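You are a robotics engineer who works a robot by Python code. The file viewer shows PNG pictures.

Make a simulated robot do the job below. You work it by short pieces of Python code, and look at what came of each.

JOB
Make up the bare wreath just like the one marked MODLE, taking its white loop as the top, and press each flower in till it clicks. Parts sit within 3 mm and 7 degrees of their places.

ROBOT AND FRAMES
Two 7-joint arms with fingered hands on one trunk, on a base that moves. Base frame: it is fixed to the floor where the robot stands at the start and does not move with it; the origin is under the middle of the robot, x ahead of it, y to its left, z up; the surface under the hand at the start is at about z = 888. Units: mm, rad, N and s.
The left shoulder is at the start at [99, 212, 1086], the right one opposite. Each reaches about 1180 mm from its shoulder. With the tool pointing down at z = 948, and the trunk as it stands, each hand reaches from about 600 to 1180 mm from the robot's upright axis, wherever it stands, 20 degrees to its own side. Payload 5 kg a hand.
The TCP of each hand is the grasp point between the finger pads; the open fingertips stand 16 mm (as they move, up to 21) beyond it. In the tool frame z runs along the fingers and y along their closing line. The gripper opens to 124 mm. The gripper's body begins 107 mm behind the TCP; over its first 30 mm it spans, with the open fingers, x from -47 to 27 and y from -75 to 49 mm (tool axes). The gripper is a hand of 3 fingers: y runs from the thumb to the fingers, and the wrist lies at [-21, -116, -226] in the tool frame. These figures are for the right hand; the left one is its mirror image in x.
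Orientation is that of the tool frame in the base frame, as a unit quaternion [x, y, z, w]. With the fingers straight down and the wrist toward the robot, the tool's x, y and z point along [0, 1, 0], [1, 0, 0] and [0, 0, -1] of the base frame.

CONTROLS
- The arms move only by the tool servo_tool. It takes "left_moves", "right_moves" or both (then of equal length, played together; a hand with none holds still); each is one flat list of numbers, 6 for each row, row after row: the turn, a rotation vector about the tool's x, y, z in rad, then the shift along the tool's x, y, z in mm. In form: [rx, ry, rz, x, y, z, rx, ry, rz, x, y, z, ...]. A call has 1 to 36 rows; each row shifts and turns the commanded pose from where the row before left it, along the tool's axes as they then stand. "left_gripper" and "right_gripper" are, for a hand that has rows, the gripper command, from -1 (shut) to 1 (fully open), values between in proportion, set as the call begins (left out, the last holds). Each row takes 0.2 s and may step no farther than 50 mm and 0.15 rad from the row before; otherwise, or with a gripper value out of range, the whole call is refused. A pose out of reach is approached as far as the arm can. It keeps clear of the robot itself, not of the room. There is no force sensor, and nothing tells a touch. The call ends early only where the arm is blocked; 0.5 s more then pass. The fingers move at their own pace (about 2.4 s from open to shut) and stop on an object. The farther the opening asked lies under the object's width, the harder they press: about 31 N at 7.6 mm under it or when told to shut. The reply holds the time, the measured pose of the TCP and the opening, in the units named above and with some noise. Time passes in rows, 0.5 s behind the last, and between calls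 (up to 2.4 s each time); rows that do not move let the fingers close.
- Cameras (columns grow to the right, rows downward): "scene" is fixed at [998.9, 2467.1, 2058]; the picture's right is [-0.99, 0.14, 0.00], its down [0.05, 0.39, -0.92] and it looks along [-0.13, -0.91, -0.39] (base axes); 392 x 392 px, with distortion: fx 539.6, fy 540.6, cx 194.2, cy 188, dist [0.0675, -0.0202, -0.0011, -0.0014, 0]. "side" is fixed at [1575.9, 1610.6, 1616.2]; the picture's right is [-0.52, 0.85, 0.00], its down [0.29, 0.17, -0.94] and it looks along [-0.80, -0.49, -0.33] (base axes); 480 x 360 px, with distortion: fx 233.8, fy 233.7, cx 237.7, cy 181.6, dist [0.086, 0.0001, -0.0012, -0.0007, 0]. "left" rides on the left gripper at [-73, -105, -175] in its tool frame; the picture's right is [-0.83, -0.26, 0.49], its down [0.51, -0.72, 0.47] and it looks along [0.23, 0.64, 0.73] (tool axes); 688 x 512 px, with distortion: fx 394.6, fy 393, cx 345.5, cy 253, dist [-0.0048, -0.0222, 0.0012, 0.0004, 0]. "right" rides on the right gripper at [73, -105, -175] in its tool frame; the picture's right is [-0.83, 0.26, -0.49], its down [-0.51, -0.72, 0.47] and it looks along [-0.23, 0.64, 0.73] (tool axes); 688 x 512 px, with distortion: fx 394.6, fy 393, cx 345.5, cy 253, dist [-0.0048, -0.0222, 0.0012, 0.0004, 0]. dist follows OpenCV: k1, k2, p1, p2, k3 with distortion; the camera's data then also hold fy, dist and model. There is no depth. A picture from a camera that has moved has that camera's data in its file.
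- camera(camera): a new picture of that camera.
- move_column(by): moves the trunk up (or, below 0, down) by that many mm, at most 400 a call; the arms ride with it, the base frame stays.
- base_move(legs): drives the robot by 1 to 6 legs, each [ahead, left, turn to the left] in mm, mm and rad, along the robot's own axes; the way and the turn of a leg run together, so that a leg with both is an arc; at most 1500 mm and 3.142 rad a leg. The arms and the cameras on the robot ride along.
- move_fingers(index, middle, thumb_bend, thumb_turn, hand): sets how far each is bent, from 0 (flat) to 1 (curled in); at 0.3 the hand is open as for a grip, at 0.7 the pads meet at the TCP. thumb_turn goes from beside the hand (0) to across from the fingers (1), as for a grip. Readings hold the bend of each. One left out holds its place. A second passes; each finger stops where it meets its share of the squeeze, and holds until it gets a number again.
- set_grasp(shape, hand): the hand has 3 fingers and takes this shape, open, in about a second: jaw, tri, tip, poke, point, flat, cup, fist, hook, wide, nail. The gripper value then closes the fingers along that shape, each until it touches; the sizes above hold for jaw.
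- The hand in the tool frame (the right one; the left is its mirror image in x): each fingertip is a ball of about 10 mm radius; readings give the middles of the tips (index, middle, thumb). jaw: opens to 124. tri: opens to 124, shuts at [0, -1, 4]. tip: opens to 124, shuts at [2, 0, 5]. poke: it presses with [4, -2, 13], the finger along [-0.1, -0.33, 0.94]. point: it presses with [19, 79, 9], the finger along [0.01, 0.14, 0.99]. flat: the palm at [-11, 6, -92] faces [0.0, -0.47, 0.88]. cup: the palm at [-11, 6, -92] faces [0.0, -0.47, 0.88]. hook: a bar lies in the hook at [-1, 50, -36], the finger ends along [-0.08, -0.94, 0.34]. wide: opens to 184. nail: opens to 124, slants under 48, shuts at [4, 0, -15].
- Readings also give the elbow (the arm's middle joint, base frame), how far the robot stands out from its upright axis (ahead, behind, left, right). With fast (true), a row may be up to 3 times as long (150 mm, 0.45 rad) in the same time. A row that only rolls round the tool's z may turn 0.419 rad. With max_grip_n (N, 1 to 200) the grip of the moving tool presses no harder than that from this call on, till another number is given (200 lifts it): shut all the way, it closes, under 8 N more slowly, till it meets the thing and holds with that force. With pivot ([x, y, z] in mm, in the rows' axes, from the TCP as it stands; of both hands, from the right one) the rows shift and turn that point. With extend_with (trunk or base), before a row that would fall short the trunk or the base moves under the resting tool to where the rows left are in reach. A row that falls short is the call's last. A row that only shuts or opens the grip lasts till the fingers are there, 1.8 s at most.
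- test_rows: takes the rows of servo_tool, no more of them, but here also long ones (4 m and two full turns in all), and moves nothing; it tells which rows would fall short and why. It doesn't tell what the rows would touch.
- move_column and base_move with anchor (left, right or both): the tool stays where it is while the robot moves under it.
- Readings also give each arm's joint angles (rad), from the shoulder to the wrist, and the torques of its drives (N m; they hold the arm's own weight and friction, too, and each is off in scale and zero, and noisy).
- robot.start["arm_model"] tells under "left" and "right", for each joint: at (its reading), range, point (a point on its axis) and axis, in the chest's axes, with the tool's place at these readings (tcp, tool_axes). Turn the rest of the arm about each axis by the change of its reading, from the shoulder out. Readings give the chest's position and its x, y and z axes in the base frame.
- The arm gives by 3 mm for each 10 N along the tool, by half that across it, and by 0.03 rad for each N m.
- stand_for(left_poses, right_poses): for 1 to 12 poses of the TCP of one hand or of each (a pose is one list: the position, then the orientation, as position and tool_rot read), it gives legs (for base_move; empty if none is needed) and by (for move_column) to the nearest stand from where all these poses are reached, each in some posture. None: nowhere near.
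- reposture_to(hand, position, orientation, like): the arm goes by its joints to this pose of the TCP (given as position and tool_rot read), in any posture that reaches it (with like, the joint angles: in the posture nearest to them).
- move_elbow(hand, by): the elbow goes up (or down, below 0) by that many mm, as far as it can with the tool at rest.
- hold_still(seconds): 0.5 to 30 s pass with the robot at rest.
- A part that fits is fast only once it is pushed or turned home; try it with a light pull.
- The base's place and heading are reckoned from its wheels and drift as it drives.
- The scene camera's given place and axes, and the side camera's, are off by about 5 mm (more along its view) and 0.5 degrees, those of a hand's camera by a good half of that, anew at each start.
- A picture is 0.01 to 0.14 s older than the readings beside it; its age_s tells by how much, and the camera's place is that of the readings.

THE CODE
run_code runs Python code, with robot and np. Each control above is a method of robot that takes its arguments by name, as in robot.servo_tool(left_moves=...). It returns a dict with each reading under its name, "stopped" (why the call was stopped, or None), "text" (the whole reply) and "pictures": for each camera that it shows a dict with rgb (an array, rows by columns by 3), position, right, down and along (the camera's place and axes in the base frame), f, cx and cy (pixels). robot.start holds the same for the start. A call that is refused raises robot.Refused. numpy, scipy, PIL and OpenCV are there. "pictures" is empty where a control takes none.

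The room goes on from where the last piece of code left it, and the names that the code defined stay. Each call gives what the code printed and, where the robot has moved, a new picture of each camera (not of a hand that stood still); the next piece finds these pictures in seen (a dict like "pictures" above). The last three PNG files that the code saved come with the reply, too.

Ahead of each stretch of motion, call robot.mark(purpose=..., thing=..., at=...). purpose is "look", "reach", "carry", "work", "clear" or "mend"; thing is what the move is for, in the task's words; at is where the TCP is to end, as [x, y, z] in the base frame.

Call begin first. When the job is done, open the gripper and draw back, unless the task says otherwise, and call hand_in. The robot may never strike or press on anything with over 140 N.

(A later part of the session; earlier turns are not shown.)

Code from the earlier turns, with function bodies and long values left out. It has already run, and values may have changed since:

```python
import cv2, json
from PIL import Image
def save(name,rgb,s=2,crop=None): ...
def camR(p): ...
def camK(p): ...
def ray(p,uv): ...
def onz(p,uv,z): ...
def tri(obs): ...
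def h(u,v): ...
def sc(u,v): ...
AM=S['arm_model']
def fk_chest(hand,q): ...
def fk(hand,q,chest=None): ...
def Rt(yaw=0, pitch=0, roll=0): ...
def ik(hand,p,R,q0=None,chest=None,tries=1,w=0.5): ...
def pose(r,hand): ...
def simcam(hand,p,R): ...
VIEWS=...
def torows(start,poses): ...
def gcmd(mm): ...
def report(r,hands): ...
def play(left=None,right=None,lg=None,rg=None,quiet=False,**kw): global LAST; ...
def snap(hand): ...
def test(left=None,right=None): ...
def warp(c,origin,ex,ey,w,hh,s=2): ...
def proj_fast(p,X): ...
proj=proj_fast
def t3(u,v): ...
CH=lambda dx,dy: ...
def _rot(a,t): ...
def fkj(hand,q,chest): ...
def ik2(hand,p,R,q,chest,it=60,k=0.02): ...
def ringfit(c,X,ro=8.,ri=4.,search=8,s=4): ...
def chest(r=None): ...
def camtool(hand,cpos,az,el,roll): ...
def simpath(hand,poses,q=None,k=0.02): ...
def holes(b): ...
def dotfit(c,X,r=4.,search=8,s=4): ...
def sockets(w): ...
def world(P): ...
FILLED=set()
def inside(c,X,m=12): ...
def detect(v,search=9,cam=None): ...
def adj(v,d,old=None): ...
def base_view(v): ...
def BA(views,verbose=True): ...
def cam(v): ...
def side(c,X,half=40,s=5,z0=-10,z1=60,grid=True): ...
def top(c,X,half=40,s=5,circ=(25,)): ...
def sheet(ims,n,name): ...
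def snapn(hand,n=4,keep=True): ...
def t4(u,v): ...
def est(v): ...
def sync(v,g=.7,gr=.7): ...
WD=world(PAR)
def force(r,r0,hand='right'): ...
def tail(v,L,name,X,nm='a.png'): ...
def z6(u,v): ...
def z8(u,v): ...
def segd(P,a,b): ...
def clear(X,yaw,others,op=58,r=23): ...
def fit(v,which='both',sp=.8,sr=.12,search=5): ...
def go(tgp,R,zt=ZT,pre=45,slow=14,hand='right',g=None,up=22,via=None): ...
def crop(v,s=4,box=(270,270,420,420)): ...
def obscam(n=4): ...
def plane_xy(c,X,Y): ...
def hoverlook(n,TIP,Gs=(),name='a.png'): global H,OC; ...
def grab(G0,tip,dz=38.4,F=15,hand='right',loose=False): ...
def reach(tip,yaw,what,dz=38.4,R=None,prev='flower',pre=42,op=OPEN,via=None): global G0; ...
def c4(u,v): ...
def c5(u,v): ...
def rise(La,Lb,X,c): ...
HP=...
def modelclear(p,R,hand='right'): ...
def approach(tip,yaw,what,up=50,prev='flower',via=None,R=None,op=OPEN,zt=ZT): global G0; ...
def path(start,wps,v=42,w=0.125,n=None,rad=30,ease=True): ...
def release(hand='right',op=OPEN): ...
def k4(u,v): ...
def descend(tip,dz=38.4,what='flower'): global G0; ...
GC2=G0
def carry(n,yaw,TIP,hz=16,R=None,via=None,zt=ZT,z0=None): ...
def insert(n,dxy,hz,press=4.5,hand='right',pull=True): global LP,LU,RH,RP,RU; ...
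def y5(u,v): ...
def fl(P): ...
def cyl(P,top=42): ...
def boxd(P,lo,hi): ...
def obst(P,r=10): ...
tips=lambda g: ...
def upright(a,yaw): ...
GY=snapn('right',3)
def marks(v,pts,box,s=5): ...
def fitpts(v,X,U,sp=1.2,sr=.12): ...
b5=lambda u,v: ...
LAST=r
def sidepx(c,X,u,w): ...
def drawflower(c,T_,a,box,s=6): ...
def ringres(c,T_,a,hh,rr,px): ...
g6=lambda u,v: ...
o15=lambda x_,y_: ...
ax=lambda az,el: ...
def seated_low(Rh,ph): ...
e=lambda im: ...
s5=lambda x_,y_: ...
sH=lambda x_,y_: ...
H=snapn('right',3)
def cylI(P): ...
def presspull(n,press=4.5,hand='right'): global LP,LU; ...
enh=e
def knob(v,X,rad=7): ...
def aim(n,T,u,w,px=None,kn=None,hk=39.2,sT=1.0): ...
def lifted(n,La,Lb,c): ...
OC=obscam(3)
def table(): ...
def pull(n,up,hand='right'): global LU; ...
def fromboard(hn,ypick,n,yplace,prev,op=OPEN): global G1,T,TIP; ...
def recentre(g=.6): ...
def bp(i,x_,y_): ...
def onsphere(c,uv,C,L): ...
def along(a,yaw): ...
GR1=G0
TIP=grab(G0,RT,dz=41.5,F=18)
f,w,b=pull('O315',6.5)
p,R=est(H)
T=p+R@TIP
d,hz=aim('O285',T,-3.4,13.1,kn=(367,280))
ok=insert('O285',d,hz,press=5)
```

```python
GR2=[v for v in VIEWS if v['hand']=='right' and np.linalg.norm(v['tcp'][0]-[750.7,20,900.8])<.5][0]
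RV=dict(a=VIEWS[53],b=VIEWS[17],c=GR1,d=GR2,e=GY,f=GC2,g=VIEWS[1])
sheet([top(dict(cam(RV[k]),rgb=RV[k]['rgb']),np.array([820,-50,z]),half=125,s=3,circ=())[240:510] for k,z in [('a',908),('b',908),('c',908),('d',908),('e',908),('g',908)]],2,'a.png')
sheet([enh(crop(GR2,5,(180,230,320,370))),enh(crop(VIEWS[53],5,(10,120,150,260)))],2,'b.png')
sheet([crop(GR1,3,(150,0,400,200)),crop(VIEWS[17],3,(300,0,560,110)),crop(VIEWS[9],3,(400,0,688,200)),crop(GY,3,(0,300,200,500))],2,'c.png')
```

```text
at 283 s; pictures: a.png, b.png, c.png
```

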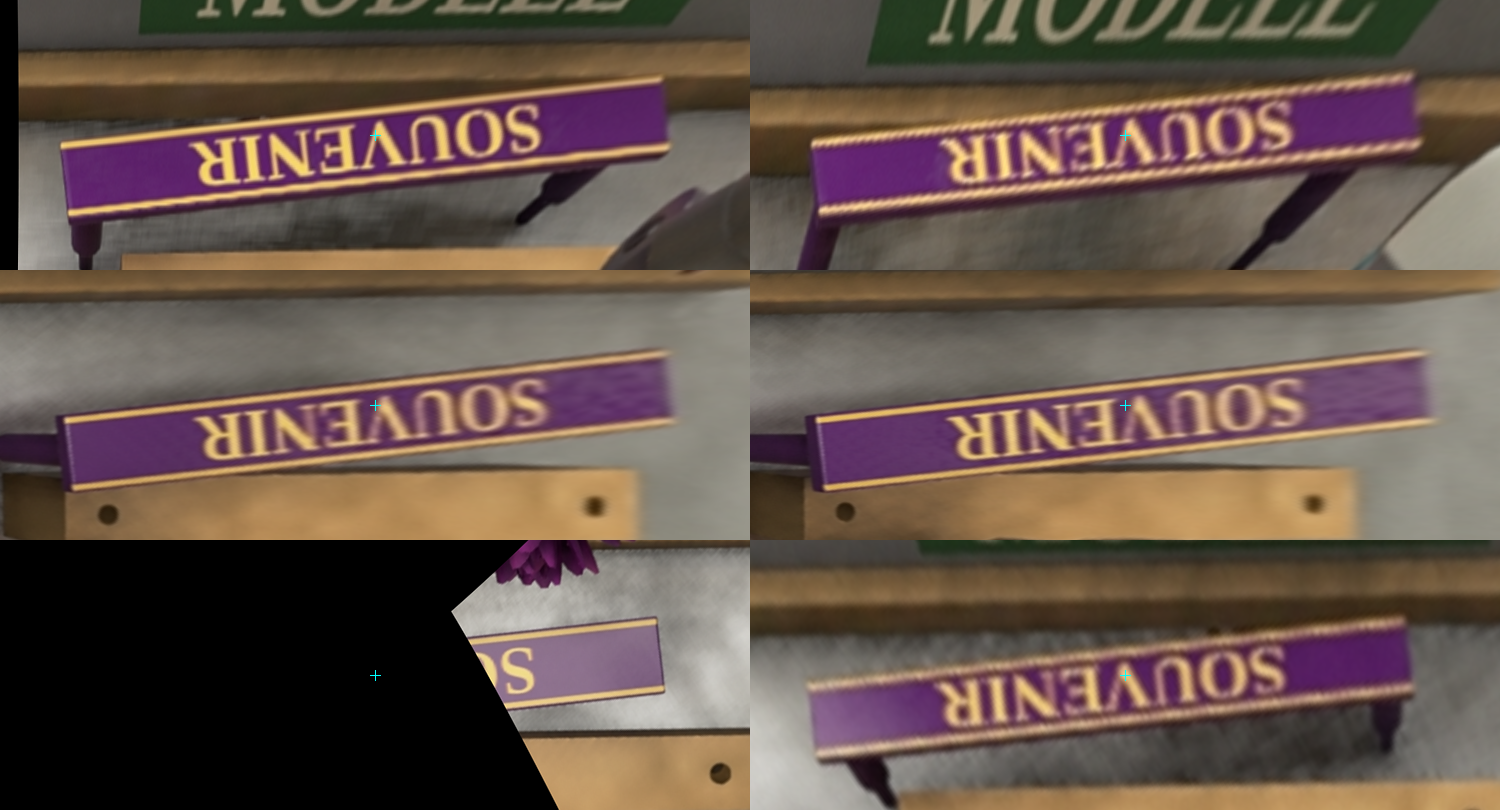

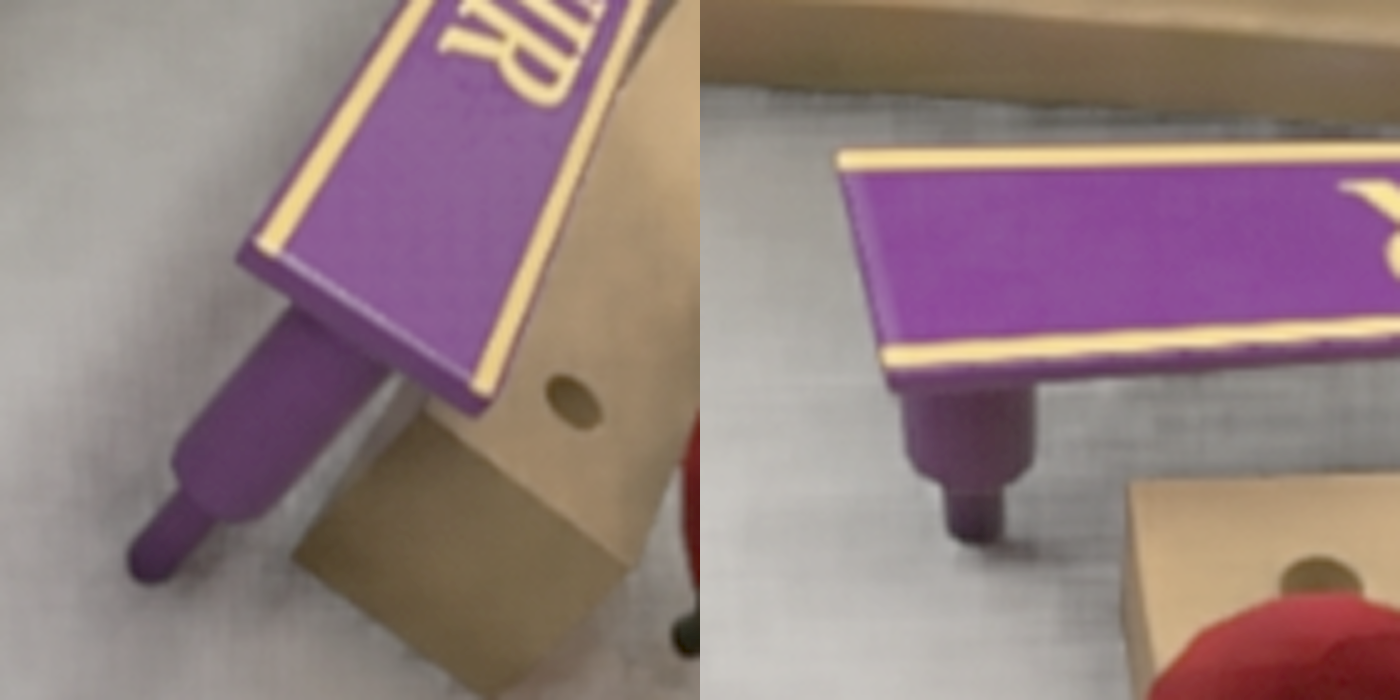

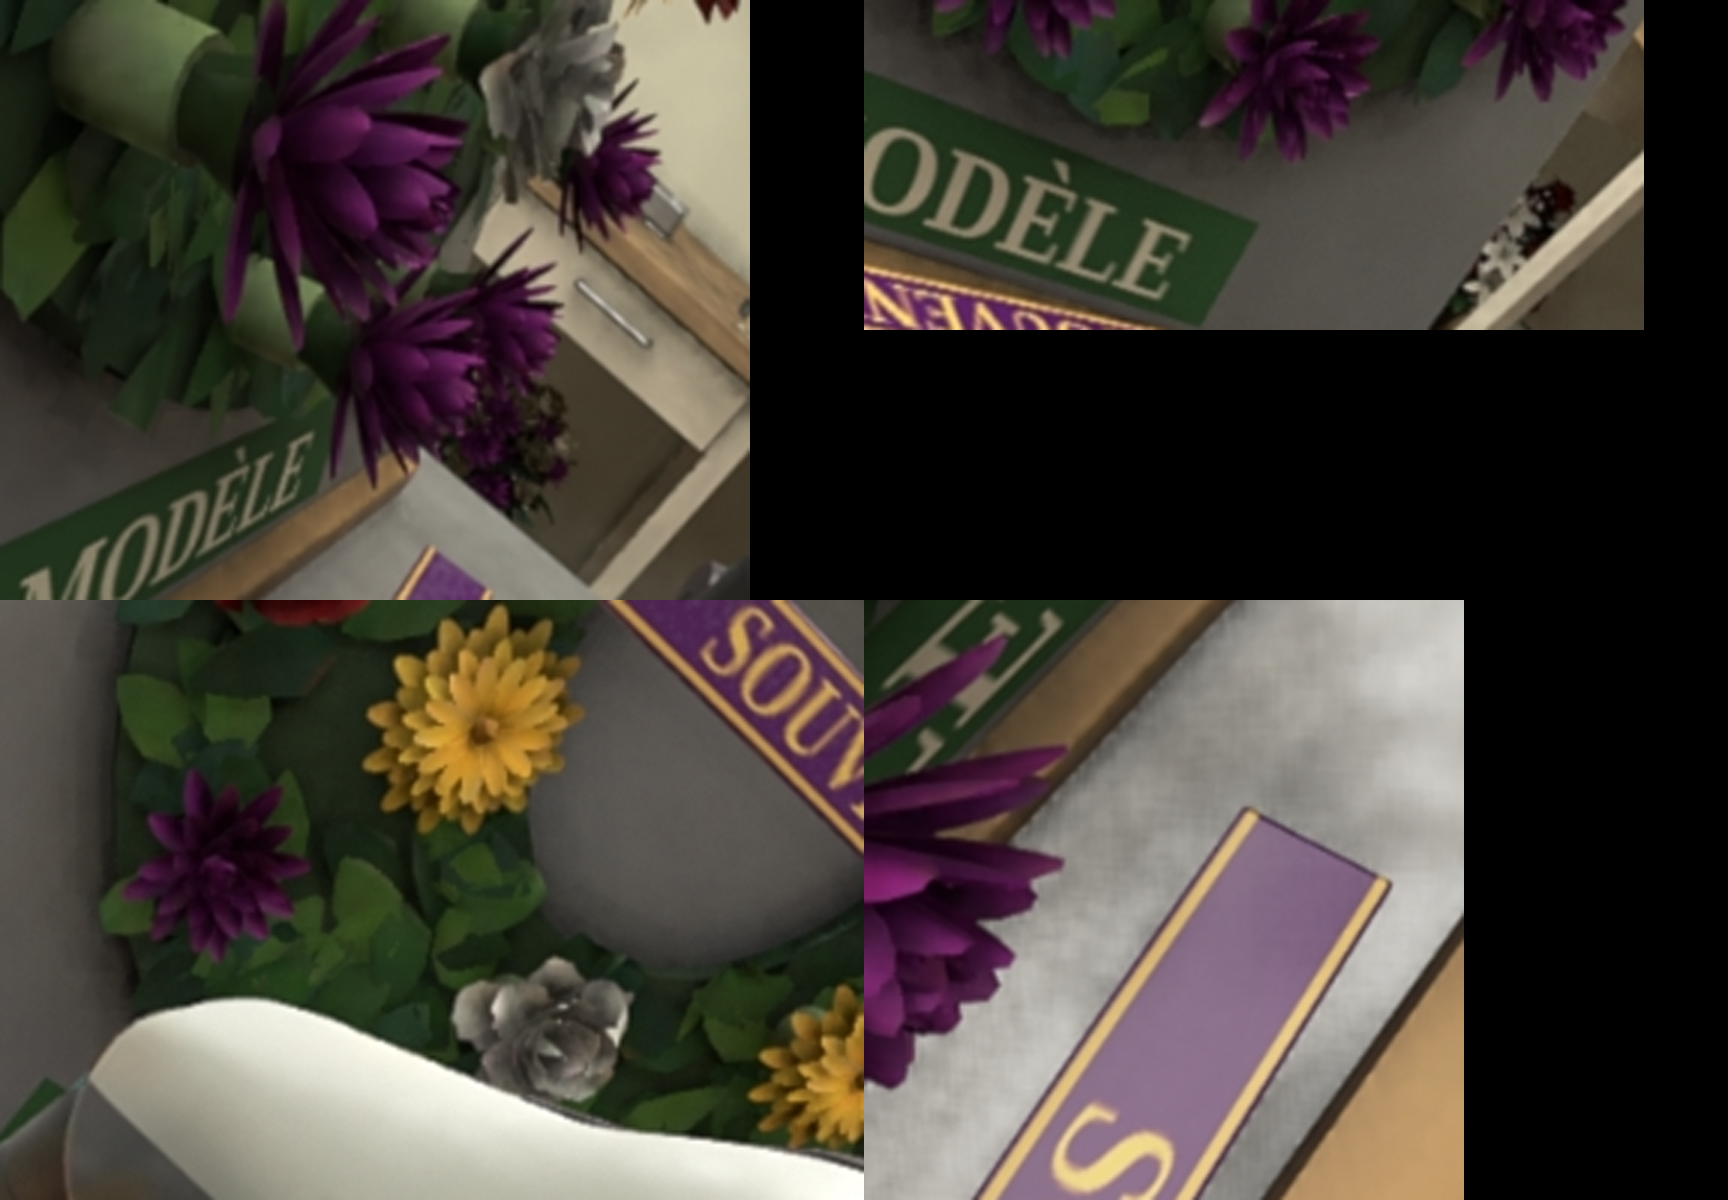

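```python
print(AM['right']['range'],AM['left']['range'])
print(RV.keys(), HP)
sc=robot.camera(camera='scene')['pictures']['scene']; sd=robot.camera(camera='side')['pictures']['side']
L=snapn('left',3,False); Rr=snapn('right',3,False)
sheet([cv2.resize(sc['rgb'],(688,688))[100:612],cv2.resize(sd['rgb'],(688,516))[:512],L['rgb'],Rr['rgb']],2,'a.png')
sheet([RV[k]['rgb'] for k in RV][:6],2,'b.png')
```

```text
[[-1.15192, 2.96706], [-0.40143, 2.56563], [-2.56563, 2.56563], [0.03491, 2.51327], [-2.86234, 2.86234], [-2.00713, 2.00713], [-3.00197, 3.00197]] [[-1.15192, 2.96706], [-0.40143, 2.56563], [-2.56563, 2.56563], [0.03491, 2.51327], [-2.86234, 2.86234], [-2.00713, 2.00713], [-3.00197, 3.00197]]
dict_keys(['a', 'b', 'c', 'd', 'e', 'f', 'g']) [[ -30  -50   15]
 [ -30   50   15]
 [ -30  -66  -20]
 [ -30   68  -45]
 [ -30  -66  -70]
 [ -30   62  -90]
 [ -30  -75 -120]
 [ -30   49 -120]
 [ -30 -110 -170]
 [ -30    0 -170]
 [  25  -50   15]
 [  25   50   15]
 [  25  -66  -20]
 [  25   68  -45]
 [  25  -66  -70]
 [  25   62  -90]
 [  25  -75 -120]
 [  25   49 -120]
 [  25 -110 -170]
 [  25    0 -170]]
at 283 s; pictures: a.png, b.png
```

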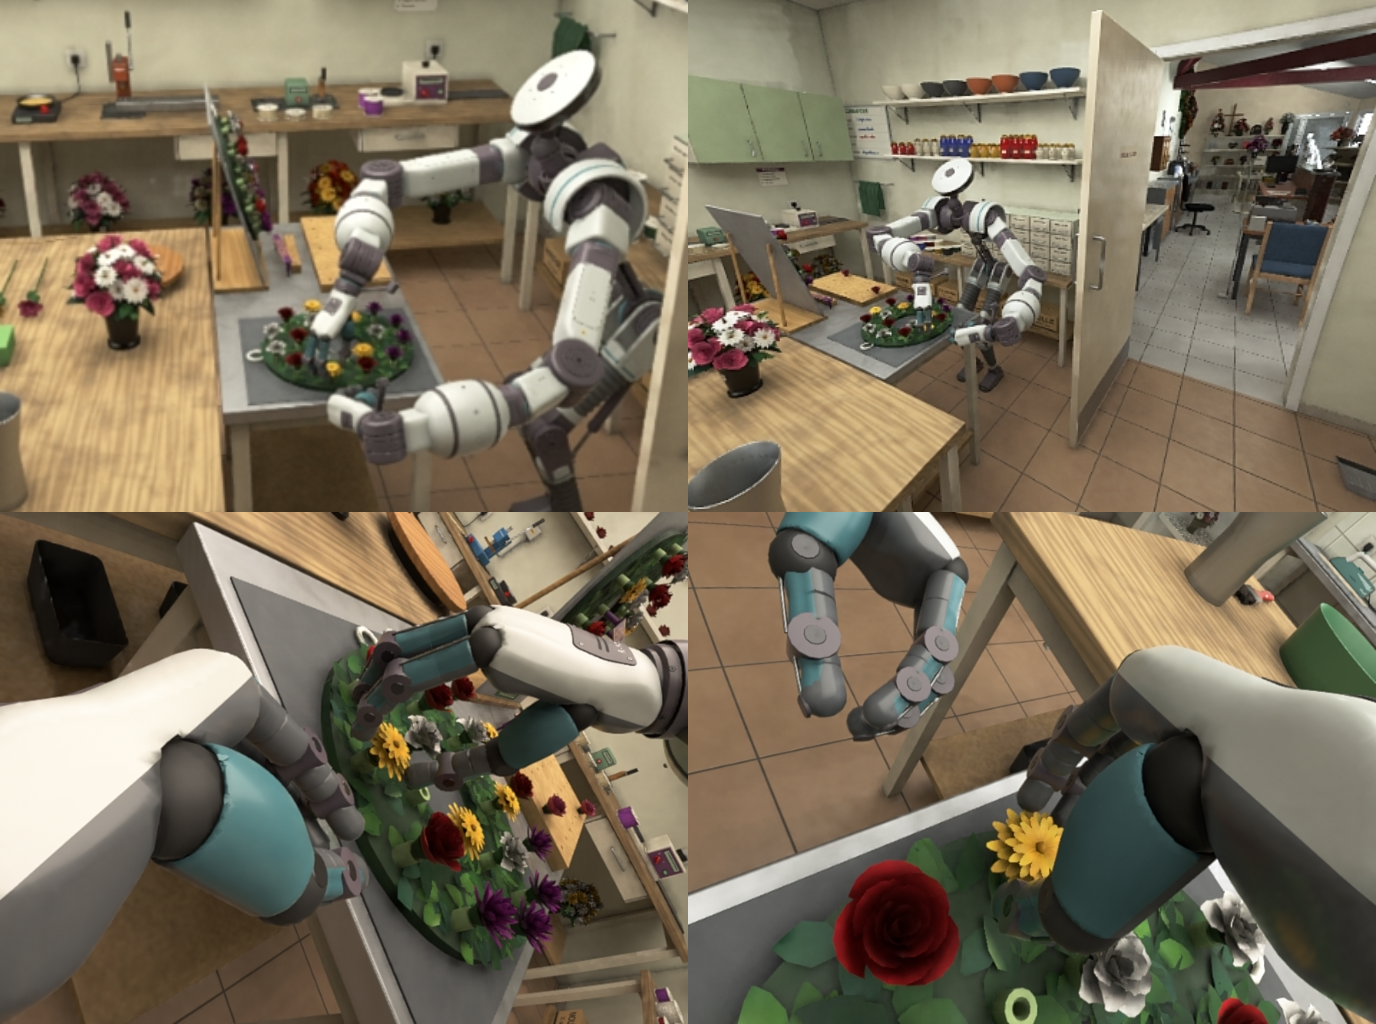

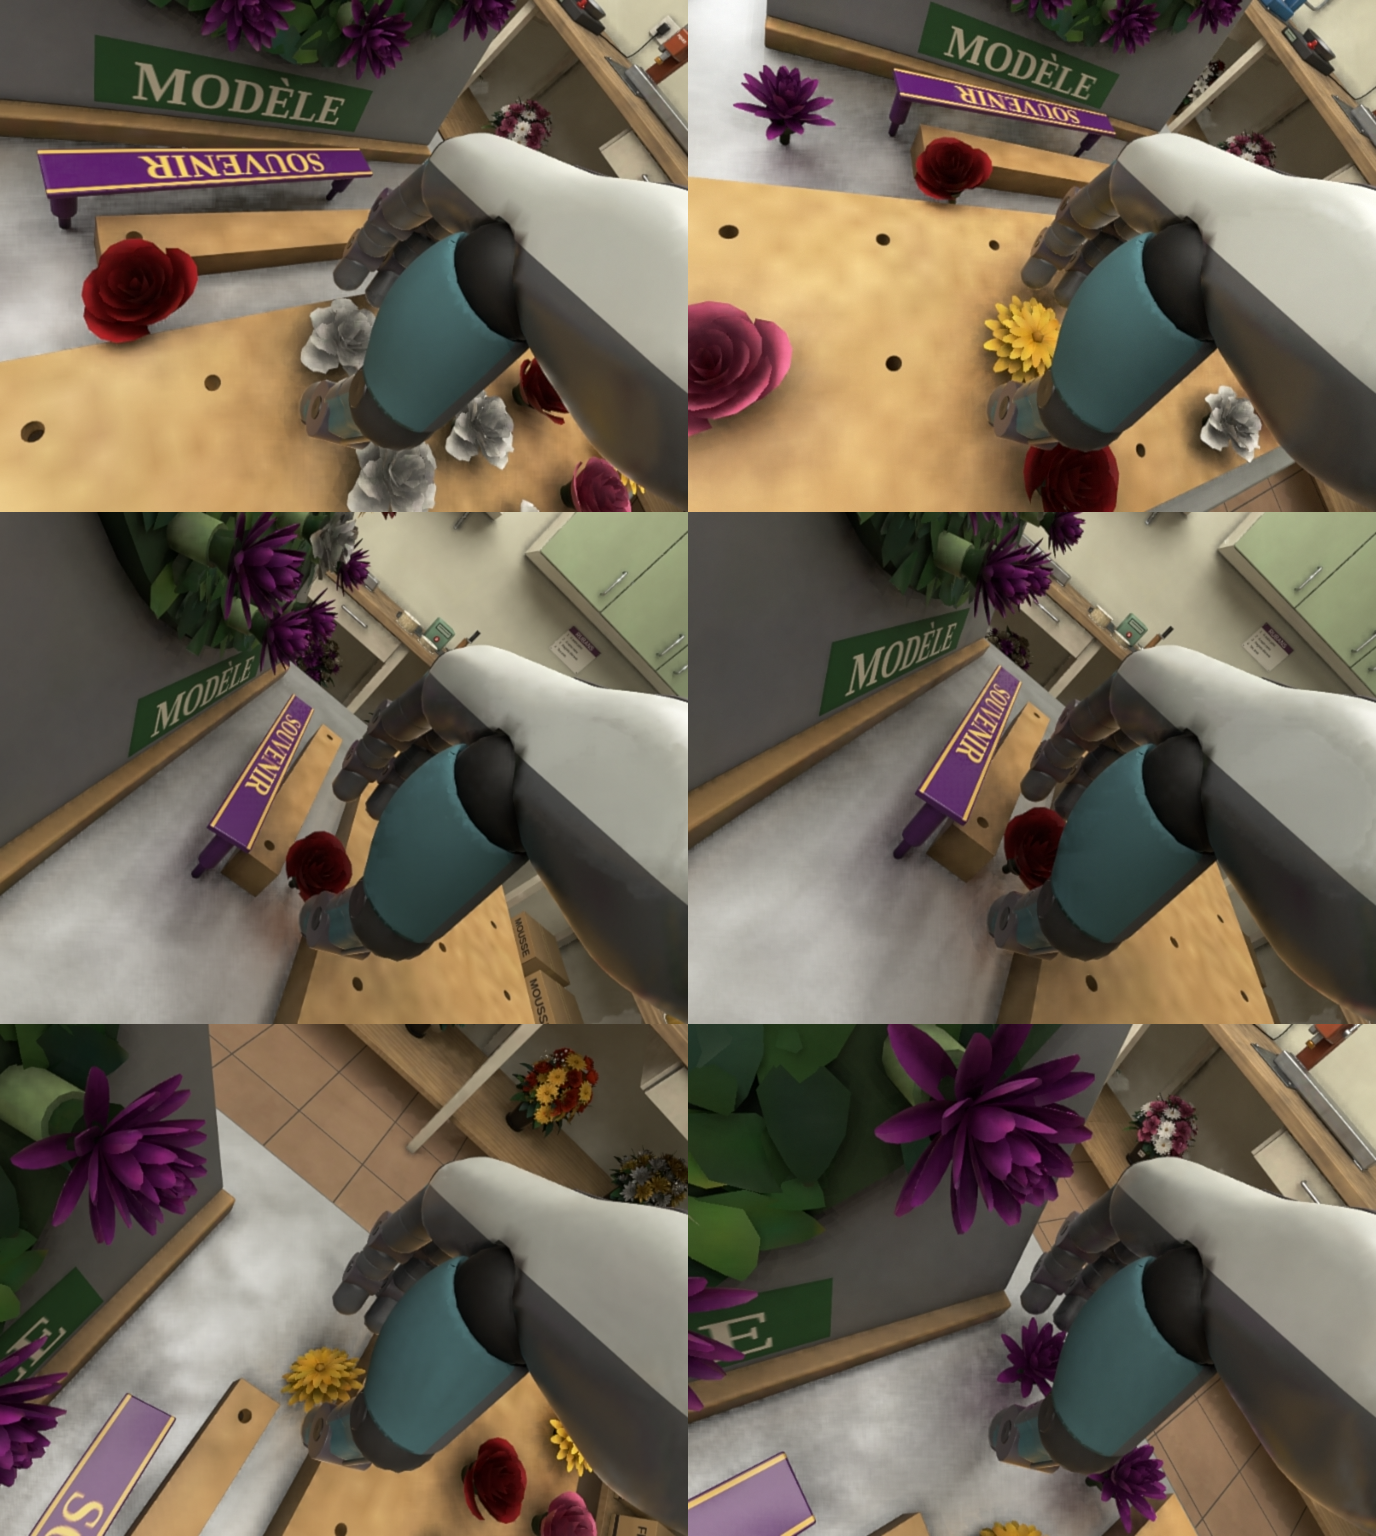

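```python
print(len(VIEWS)); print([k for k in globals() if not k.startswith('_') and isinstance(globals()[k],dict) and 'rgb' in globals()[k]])
print(robot.start['pictures'].keys())
ims=[]
for v in VIEWS:
    try: c=cam(v)
    except Exception as e_: continue
    uv=proj(c,np.array([[891,-73,1130.],[891,-73,1300.],[860,-73,970.]]))
    dz=(np.array([891,-73,1130.])-c['position'])@c['along']
    if dz>0 and (uv[:,0]>0).all() and (uv[:,0]<688).all() and (uv[:,1]>0).all() and (uv[:,1]<512).all(): print(v['id'],v['hand'],uv.round(),dz); ims.append(v['rgb'])
if ims: sheet(ims[:4],2,'a.png')
```

```text
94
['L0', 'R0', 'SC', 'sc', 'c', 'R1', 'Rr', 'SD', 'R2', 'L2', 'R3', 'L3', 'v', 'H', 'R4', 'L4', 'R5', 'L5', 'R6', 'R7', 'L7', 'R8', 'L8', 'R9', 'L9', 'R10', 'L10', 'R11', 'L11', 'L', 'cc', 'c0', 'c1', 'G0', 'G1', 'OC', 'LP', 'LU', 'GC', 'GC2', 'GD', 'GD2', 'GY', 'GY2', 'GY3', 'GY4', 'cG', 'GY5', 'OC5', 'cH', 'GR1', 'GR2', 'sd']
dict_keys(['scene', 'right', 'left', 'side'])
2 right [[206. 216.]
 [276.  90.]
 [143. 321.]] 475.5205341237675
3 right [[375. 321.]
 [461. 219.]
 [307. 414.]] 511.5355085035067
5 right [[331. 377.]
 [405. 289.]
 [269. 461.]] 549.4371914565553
at 283 s; pictures: a.png
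```

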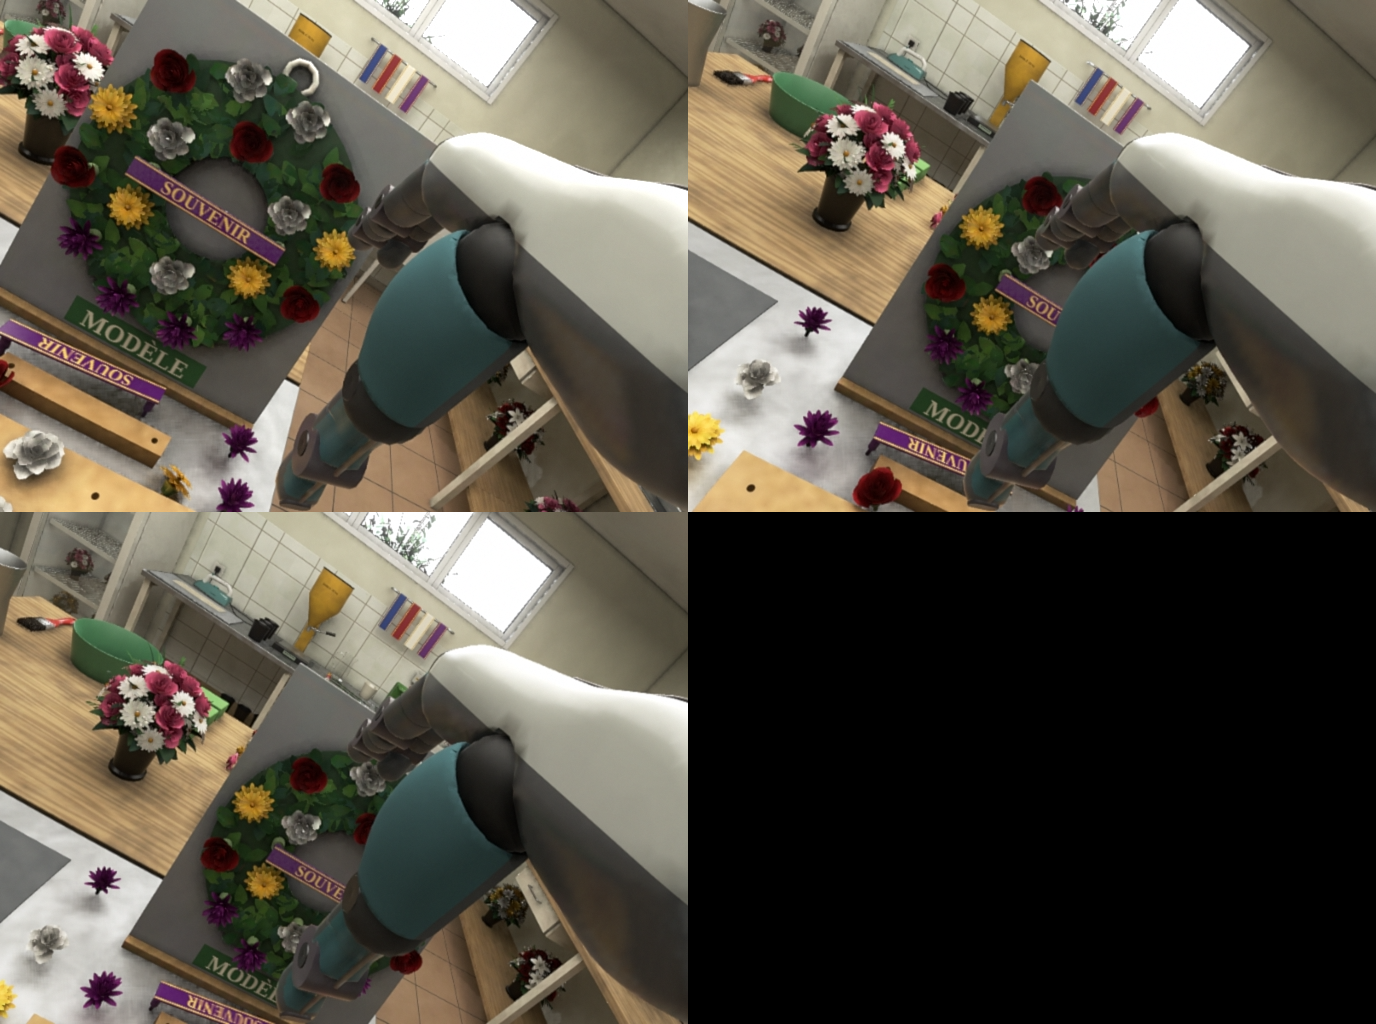

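```python
np.set_printoptions(precision=2,suppress=True,linewidth=170)
for hd in ['right','left']:
    p,R,pts,J=fkj(hd,LAST[hd+'_joint angles'],chest())
    print(hd,pts.round(0)); print('axis7 in tool',R.T@J[3:,6]/200,'wrist in tool',R.T@(pts[5]-p), 'len',np.linalg.norm(pts[3]-pts[1]),np.linalg.norm(pts[5]-pts[3]))
def Rrel(pitch,roll,yaw): return Rt(yaw,pitch,roll)
print(Rt(0,0,10)[:,2])
rng=np.random.default_rng(0)
def sols(hd,p,R,ch,n=30):
    rg=np.array(AM[hd]['range']); out=[]
    for i in range(n):
        q0=rg[:,0]+rng.random(7)*(rg[:,1]-rg[:,0])
        e_,q,el=ik2(hd,np.array(p,float),R,q0,ch,it=80,k=0.01)
        if e_<1.5: out.append((np.min(np.minimum(q-rg[:,0],rg[:,1]-q)),q,el))
    out.sort(key=lambda t:-t[0]); return out
for hd in ['right','left']:
  for pitch,roll in [(0,0),(10,0),(10,-10),(10,10)]:
    o=sols(hd,[723,432,928],Rt(-179,pitch,roll),chest(),16)
    print(hd,pitch,roll,len(o),[(round(a,2),b.round(2),c.round(0)) for a,b,c in o[:2]])
```

```text
right [[  81.  120. 1187.]
 [  81.   37. 1187.]
 [ 224.   52. 1178.]
 [ 552.  123. 1157.]
 [ 617.  253. 1150.]
 [ 681.  547. 1141.]
 [ 706.  567. 1097.]]
axis7 in tool [-0.   0.6  0.8] wrist in tool [ -21.35 -115.73 -225.5 ] len 479.78031232654166 443.1301880858706
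left [[  81.  376. 1187.]
 [  81.  460. 1187.]
 [ 132.  579. 1125.]
 [ 285.  847.  991.]
 [ 414.  914.  972.]
 [ 704.  992.  972.]
 [ 712.  941.  954.]]
axis7 in tool [ 0.  -0.6 -0.8] wrist in tool [  21.37 -115.82 -225.46] len 479.75218384568126 442.99323197207906
[ 0.    0.17 -0.98]
right 0 0 0 []
right 10 0 1 [(np.float64(0.04), array([ 2.18, -0.23, -2.02,  0.6 , -0.57,  1.97,  0.81]), array([ 540.,  177., 1203.]))]
right 10 -10 3 [(np.float64(0.12), array([ 2.11, -0.09, -1.76,  0.74,  2.43, -1.89, -2.3 ]), array([ 554.,  117., 1182.])), (np.float64(0.12), array([ 2.11, -0.09, -1.76,  0.74, -0.72,  1.89,  0.84]), array([ 554.,  117., 1180.]))]
right 10 10 0 []
left 0 0 4 [(np.float64(0.32), array([ 2.43,  0.48, -2.21,  1.36, -0.75,  1.69,  0.67]), array([ 502.,  656., 1307.])), (np.float64(0.23), array([ 2.32,  0.54, -2.  ,  1.36, -0.88,  1.78,  0.75]), array([ 502.,  678., 1263.]))]
left 10 0 6 [(np.float64(0.08), array([ 2.29,  0.47, -2.04,  1.2 , -0.76,  1.93,  0.69]), array([ 519.,  646., 1248.])), (np.float64(0.07), array([ 2.28,  0.47, -2.02,  1.2 , -0.78,  1.93,  0.7 ]), array([ 519.,  648., 1245.]))]
left 10 -10 4 [(np.float64(0.06), array([ 2.33,  0.38, -2.15,  1.19, -0.78,  1.95,  0.74]), array([ 530.,  610., 1268.])), (np.float64(0.02), array([ 2.29,  0.4 , -2.06,  1.19,  2.31, -1.98, -2.36]), array([ 529.,  619., 1250.]))]
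left 10 10 6 [(np.float64(0.11), array([ 2.25,  0.54, -1.96,  1.21, -0.73,  1.89,  0.62]), array([ 507.,  676., 1232.])), (np.float64(0.11), array([ 2.25,  0.54, -1.96,  1.21, -0.73,  1.9 ,  0.62]), array([ 507.,  676., 1232.]))]
at 283 s; pictures: none, as the robot has not moved
```

```python
L=snapn('left',5,False); oc=dict(OC,rgb=L['rgb'])
p,R=pose(LAST,'right'); print(p,R, R.T@(oc['position']-p))
ims=[]
for x0 in (9,-16):
    im=warp(oc,p+R@[x0,100,-190],-R[:,1],R[:,2],200,220,3.5).copy()
    for y in range(-100,101,20):
        u=int((100-y)*3.5); cv2.line(im,(u,0),(u,im.shape[0]),(0,255,255) if y==0 else (90,140,140),1); cv2.putText(im,str(y),(u+2,12),0,.4,(0,255,255),1)
    for z in range(-180,31,20):
        w=int((z+190)*3.5); cv2.line(im,(0,w),(im.shape[1],w),(0,255,255) if z==0 else (90,140,140),1); cv2.putText(im,str(z),(2,w-2),0,.4,(0,255,255),1)
    ims.append(im)
sheet(ims,2,'a.png')
print([(v['id'],v['hand'],np.round(v['tcp'][0]),round(float(np.degrees(np.arctan2(v['tcp'][1][1,1],v['tcp'][1][0,1]))))) for v in RV.values()])
```

```text
[757.1 636.1 915.6] [[-0.63  0.78 -0.  ]
 [ 0.78  0.63 -0.  ]
 [-0.   -0.   -1.  ]] [ 250.9   131.32 -135.77]
[(53, 'right', array([700., -75., 913.]), -40), (17, 'right', array([629.,  -7., 912.]), -32), (85, 'right', array([753.,  37., 942.]), -80), (86, 'right', array([751.,  20., 901.]), -80), (35, 'right', array([ 761., -217.,  930.]), -81), (26, 'right', array([ 835., -262.,  898.]), -48), (1, 'right', array([ 631., -211., 1172.]), 0)]
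at 283 s; pictures: a.png
```

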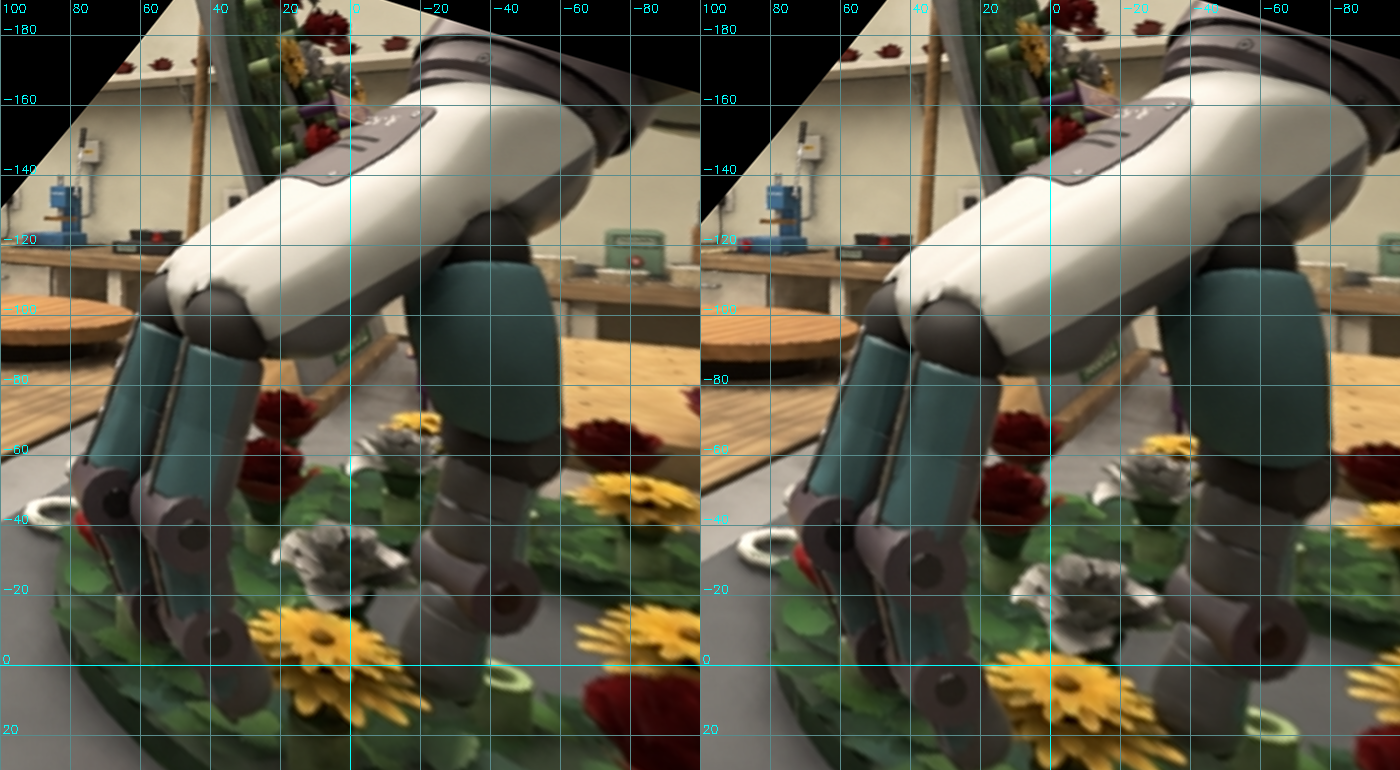

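```python
def handsph(g):
    d=(g-41.5)/2
    ch=[[(8.7,29.8+d,5,10),(10,37+d*.9,-12,10.5),(11,47+d*.6,-38,12),(12,37,-98,13)],
        [(-15.7,29.8+d,5,10),(-16,45+d*.9,-10,10.5),(-16,60+d*.6,-40,12),(-16,43,-98,13)],
        [(0,-32-d,3.4,10),(0,-42-d*.8,-20,12),(2,-46-d*.5,-60,15),(5,-44,-115,20)],
        [(12,34,-100,15),(10,-30,-152,17)],[(-22,36,-100,15),(-25,-30,-152,17)],
        [(-15,-50,-165,36),(-21,-116,-226,50)],[(73,-105,-175,32),(40,-100,-190,30)]]
    S=[]
    for c_ in ch:
        c_=np.array(c_,float)
        for a,b in zip(c_[:-1],c_[1:]):
            for t in np.linspace(0,1,8): S.append(a+t*(b-a))
    return np.array(S)
Mn=np.array([-.95,-.035,.31]); Mn/=np.linalg.norm(Mn); Mc=np.array([891,-73,1130.]); Mr=np.cross([0,0,1.],Mn); Mr/=np.linalg.norm(Mr); Mu=np.cross(Mn,Mr)
print(Mr,Mu)
def cyl(P,c,n,r,h):
    d=(P-c)@n; rr=np.linalg.norm(P-c-np.outer(d,n),axis=1)
    a=np.maximum(d,-h-d); b=rr-r
    return np.where((a<0)&(b<0),np.maximum(a,b),np.hypot(np.maximum(a,0),np.maximum(b,0)))
RO=np.linalg.norm(WD['O15'][:2]-WD['O195'][:2])/2; print(RO)
MF={a:Mc+RO*(np.cos(np.radians(a))*Mu+np.sin(np.radians(a))*Mr) for a in range(15,360,30)}
MF.update({a+1000:Mc+92*(np.cos(np.radians(a))*Mu+np.sin(np.radians(a))*Mr) for a in range(0,360,60)})
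print({k:MF[k].round() for k in (165,195,225,255,1180)})
def mclear(p,R,g=40):
    S=handsph(g); P=S[:,:3]@R.T+p; o={}
    for k,c_ in MF.items(): o[k]=(cyl(P,c_,Mn,23,35)-S[:,3]).min()
    o['ring']=(cyl(P,Mc-38*Mn,Mn,195,30)-S[:,3]).min()
    o['board']=((P-(Mc-68*Mn))@Mn-S[:,3]).min()
    k=min(o,key=o.get); return round(o[k],1),k
PL=np.array([806.2,45,906]); PR=np.array([826,-138,906.]); ur=(PR-PL)/np.linalg.norm(PR-PL)
for s_ in (30,40,45,50):
  for roll in (0,-5,-10,-15):
    print(s_,roll,[ (pt,)+mclear(PL+ur*s_+[0,0,4],Rt(6.3,pt,roll)) for pt in (0,5,10,15,20)])
```

```text
[ 0.04 -1.    0.  ] [0.31 0.01 0.95]
159.96596655040028
{165: array([ 845., -116.,  983.]), 195: array([842., -33., 983.]), 225: array([ 852.,   39., 1022.]), 255: array([ 872.,   81., 1091.]), 1180: array([ 862.,  -74., 1043.])}
30 0 [(0, np.float64(-13.0), 'ring'), (5, np.float64(-7.9), 'ring'), (10, np.float64(-2.5), 'ring'), (15, np.float64(1.1), 195), (20, np.float64(0.8), 195)]
30 -5 [(0, np.float64(-12.3), 'ring'), (5, np.float64(-7.2), 'ring'), (10, np.float64(-1.7), 'ring'), (15, np.float64(3.3), 'ring'), (20, np.float64(5.8), 195)]
30 -10 [(0, np.float64(-14.3), 225), (5, np.float64(-8.9), 225), (10, np.float64(-2.8), 225), (15, np.float64(2.4), 225), (20, np.float64(7.5), 225)]
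30 -15 [(0, np.float64(-16.2), 225), (5, np.float64(-12.2), 225), (10, np.float64(-6.1), 225), (15, np.float64(0.2), 225), (20, np.float64(5.3), 225)]
40 0 [(0, np.float64(-13.6), 'ring'), (5, np.float64(-8.6), 'ring'), (10, np.float64(-8.5), 195), (15, np.float64(-8.8), 195), (20, np.float64(-9.2), 195)]
40 -5 [(0, np.float64(-13.0), 'ring'), (5, np.float64(-7.8), 'ring'), (10, np.float64(-3.3), 195), (15, np.float64(-3.7), 195), (20, np.float64(-4.2), 195)]
40 -10 [(0, np.float64(-12.5), 'ring'), (5, np.float64(-7.2), 'ring'), (10, np.float64(-1.7), 'ring'), (15, np.float64(0.7), 195), (20, np.float64(0.1), 195)]
40 -15 [(0, np.float64(-13.0), 225), (5, np.float64(-7.5), 225), (10, np.float64(-2.2), 225), (15, np.float64(3.6), 225), (20, np.float64(3.6), 195)]
45 0 [(0, np.float64(-14.0), 'ring'), (5, np.float64(-13.1), 195), (10, np.float64(-13.4), 195), (15, np.float64(-13.7), 195), (20, np.float64(-14.1), 195)]
45 -5 [(0, np.float64(-13.3), 'ring'), (5, np.float64(-8.2), 'ring'), (10, np.float64(-8.3), 195), (15, np.float64(-8.7), 195), (20, np.float64(-9.2), 195)]
45 -10 [(0, np.float64(-12.8), 'ring'), (5, np.float64(-7.5), 'ring'), (10, np.float64(-3.5), 195), (15, np.float64(-4.2), 195), (20, np.float64(-4.9), 195)]
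45 -15 [(0, np.float64(-12.4), 'ring'), (5, np.float64(-7.1), 'ring'), (10, np.float64(-1.5), 'ring'), (15, np.float64(-0.4), 195), (20, np.float64(-1.3), 195)]
50 0 [(0, np.float64(-17.8), 195), (5, np.float64(-18.1), 195), (10, np.float64(-18.3), 195), (15, np.float64(-18.7), 195), (20, np.float64(-17.9), 195)]
50 -5 [(0, np.float64(-13.7), 'ring'), (5, np.float64(-12.6), 195), (10, np.float64(-13.2), 195), (15, np.float64(-13.7), 195), (20, np.float64(-14.2), 195)]
50 -10 [(0, np.float64(-13.1), 'ring'), (5, np.float64(-7.9), 'ring'), (10, np.float64(-8.3), 195), (15, np.float64(-9.2), 195), (20, np.float64(-9.8), 195)]
50 -15 [(0, np.float64(-12.7), 'ring'), (5, np.float64(-7.4), 'ring'), (10, np.float64(-4.1), 195), (15, np.float64(-5.2), 195), (20, np.float64(-6.2), 195)]
at 283 s; pictures: none, as the robot has not moved
```

```python
def circ(c_,n,r,k=60):
    a=np.cross(n,[0,1.,0]); a/=np.linalg.norm(a); b=np.cross(n,a); t=np.linspace(0,2*np.pi,k)
    return c_+r*(np.outer(np.cos(t),a)+np.outer(np.sin(t),b))
def overlay(v,curves,s=2,box=(0,0,688,512),gain=1.6):
    c=cam(v) if 'hand' in v else v
    a=cv2.resize(np.clip(255*(v['rgb'][box[1]:box[3],box[0]:box[2]]/255.)**(1/gain),0,255).astype(np.uint8),None,fx=s,fy=s,interpolation=cv2.INTER_CUBIC)
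    for X,col in curves:
        X=np.array(X,float); ok=((X-c['position'])@c['along'])>0.55*np.linalg.norm(X-c['position'],axis=1)
        q=(proj(c,X)-box[:2]+.5)*s-.5
        for i in range(len(X)-1):
            if ok[i] and ok[i+1]: cv2.line(a,tuple(int(round(16*t)) for t in q[i]),tuple(int(round(16*t)) for t in q[i+1]),col,1,cv2.LINE_AA,4)
    return a
cur=[(circ(Mc-68*Mn,Mn,188,200),(255,255,0)),(circ(Mc-48*Mn,Mn,188,200),(0,255,255))]
for k in (165,195,225,255,1180): cur+= [(circ(MF[k],Mn,23),(255,255,255)),(circ(MF[k]-35*Mn,Mn,9),(255,128,0))]
sheet([overlay(RV['c'],cur,2,(0,0,400,300)),overlay(RV['d'],cur,2,(0,0,400,300)),overlay(RV['a'],cur,2,(100,0,500,300)),overlay(VIEWS[2],cur,2.66,(0,150,300,375))],2,'a.png')
WC=(WD['I90']+WD['I270'])/2; zz=np.array([0,0,1.])
cur=[(circ(WC-33*zz,zz,188,200),(255,255,0)),(circ(WC-13*zz,zz,188,200),(0,255,255))]
for k in FILLED: cur+=[(circ(WD[k]+35*zz,zz,23),(255,255,255))]
Image.fromarray(overlay(oc if 'hand' not in oc else {k:v for k,v in oc.items() if k!='hand'},cur,3,(280,100,600,490))).save('b.png')
```

```text
at 283 s; pictures: a.png, b.png
```

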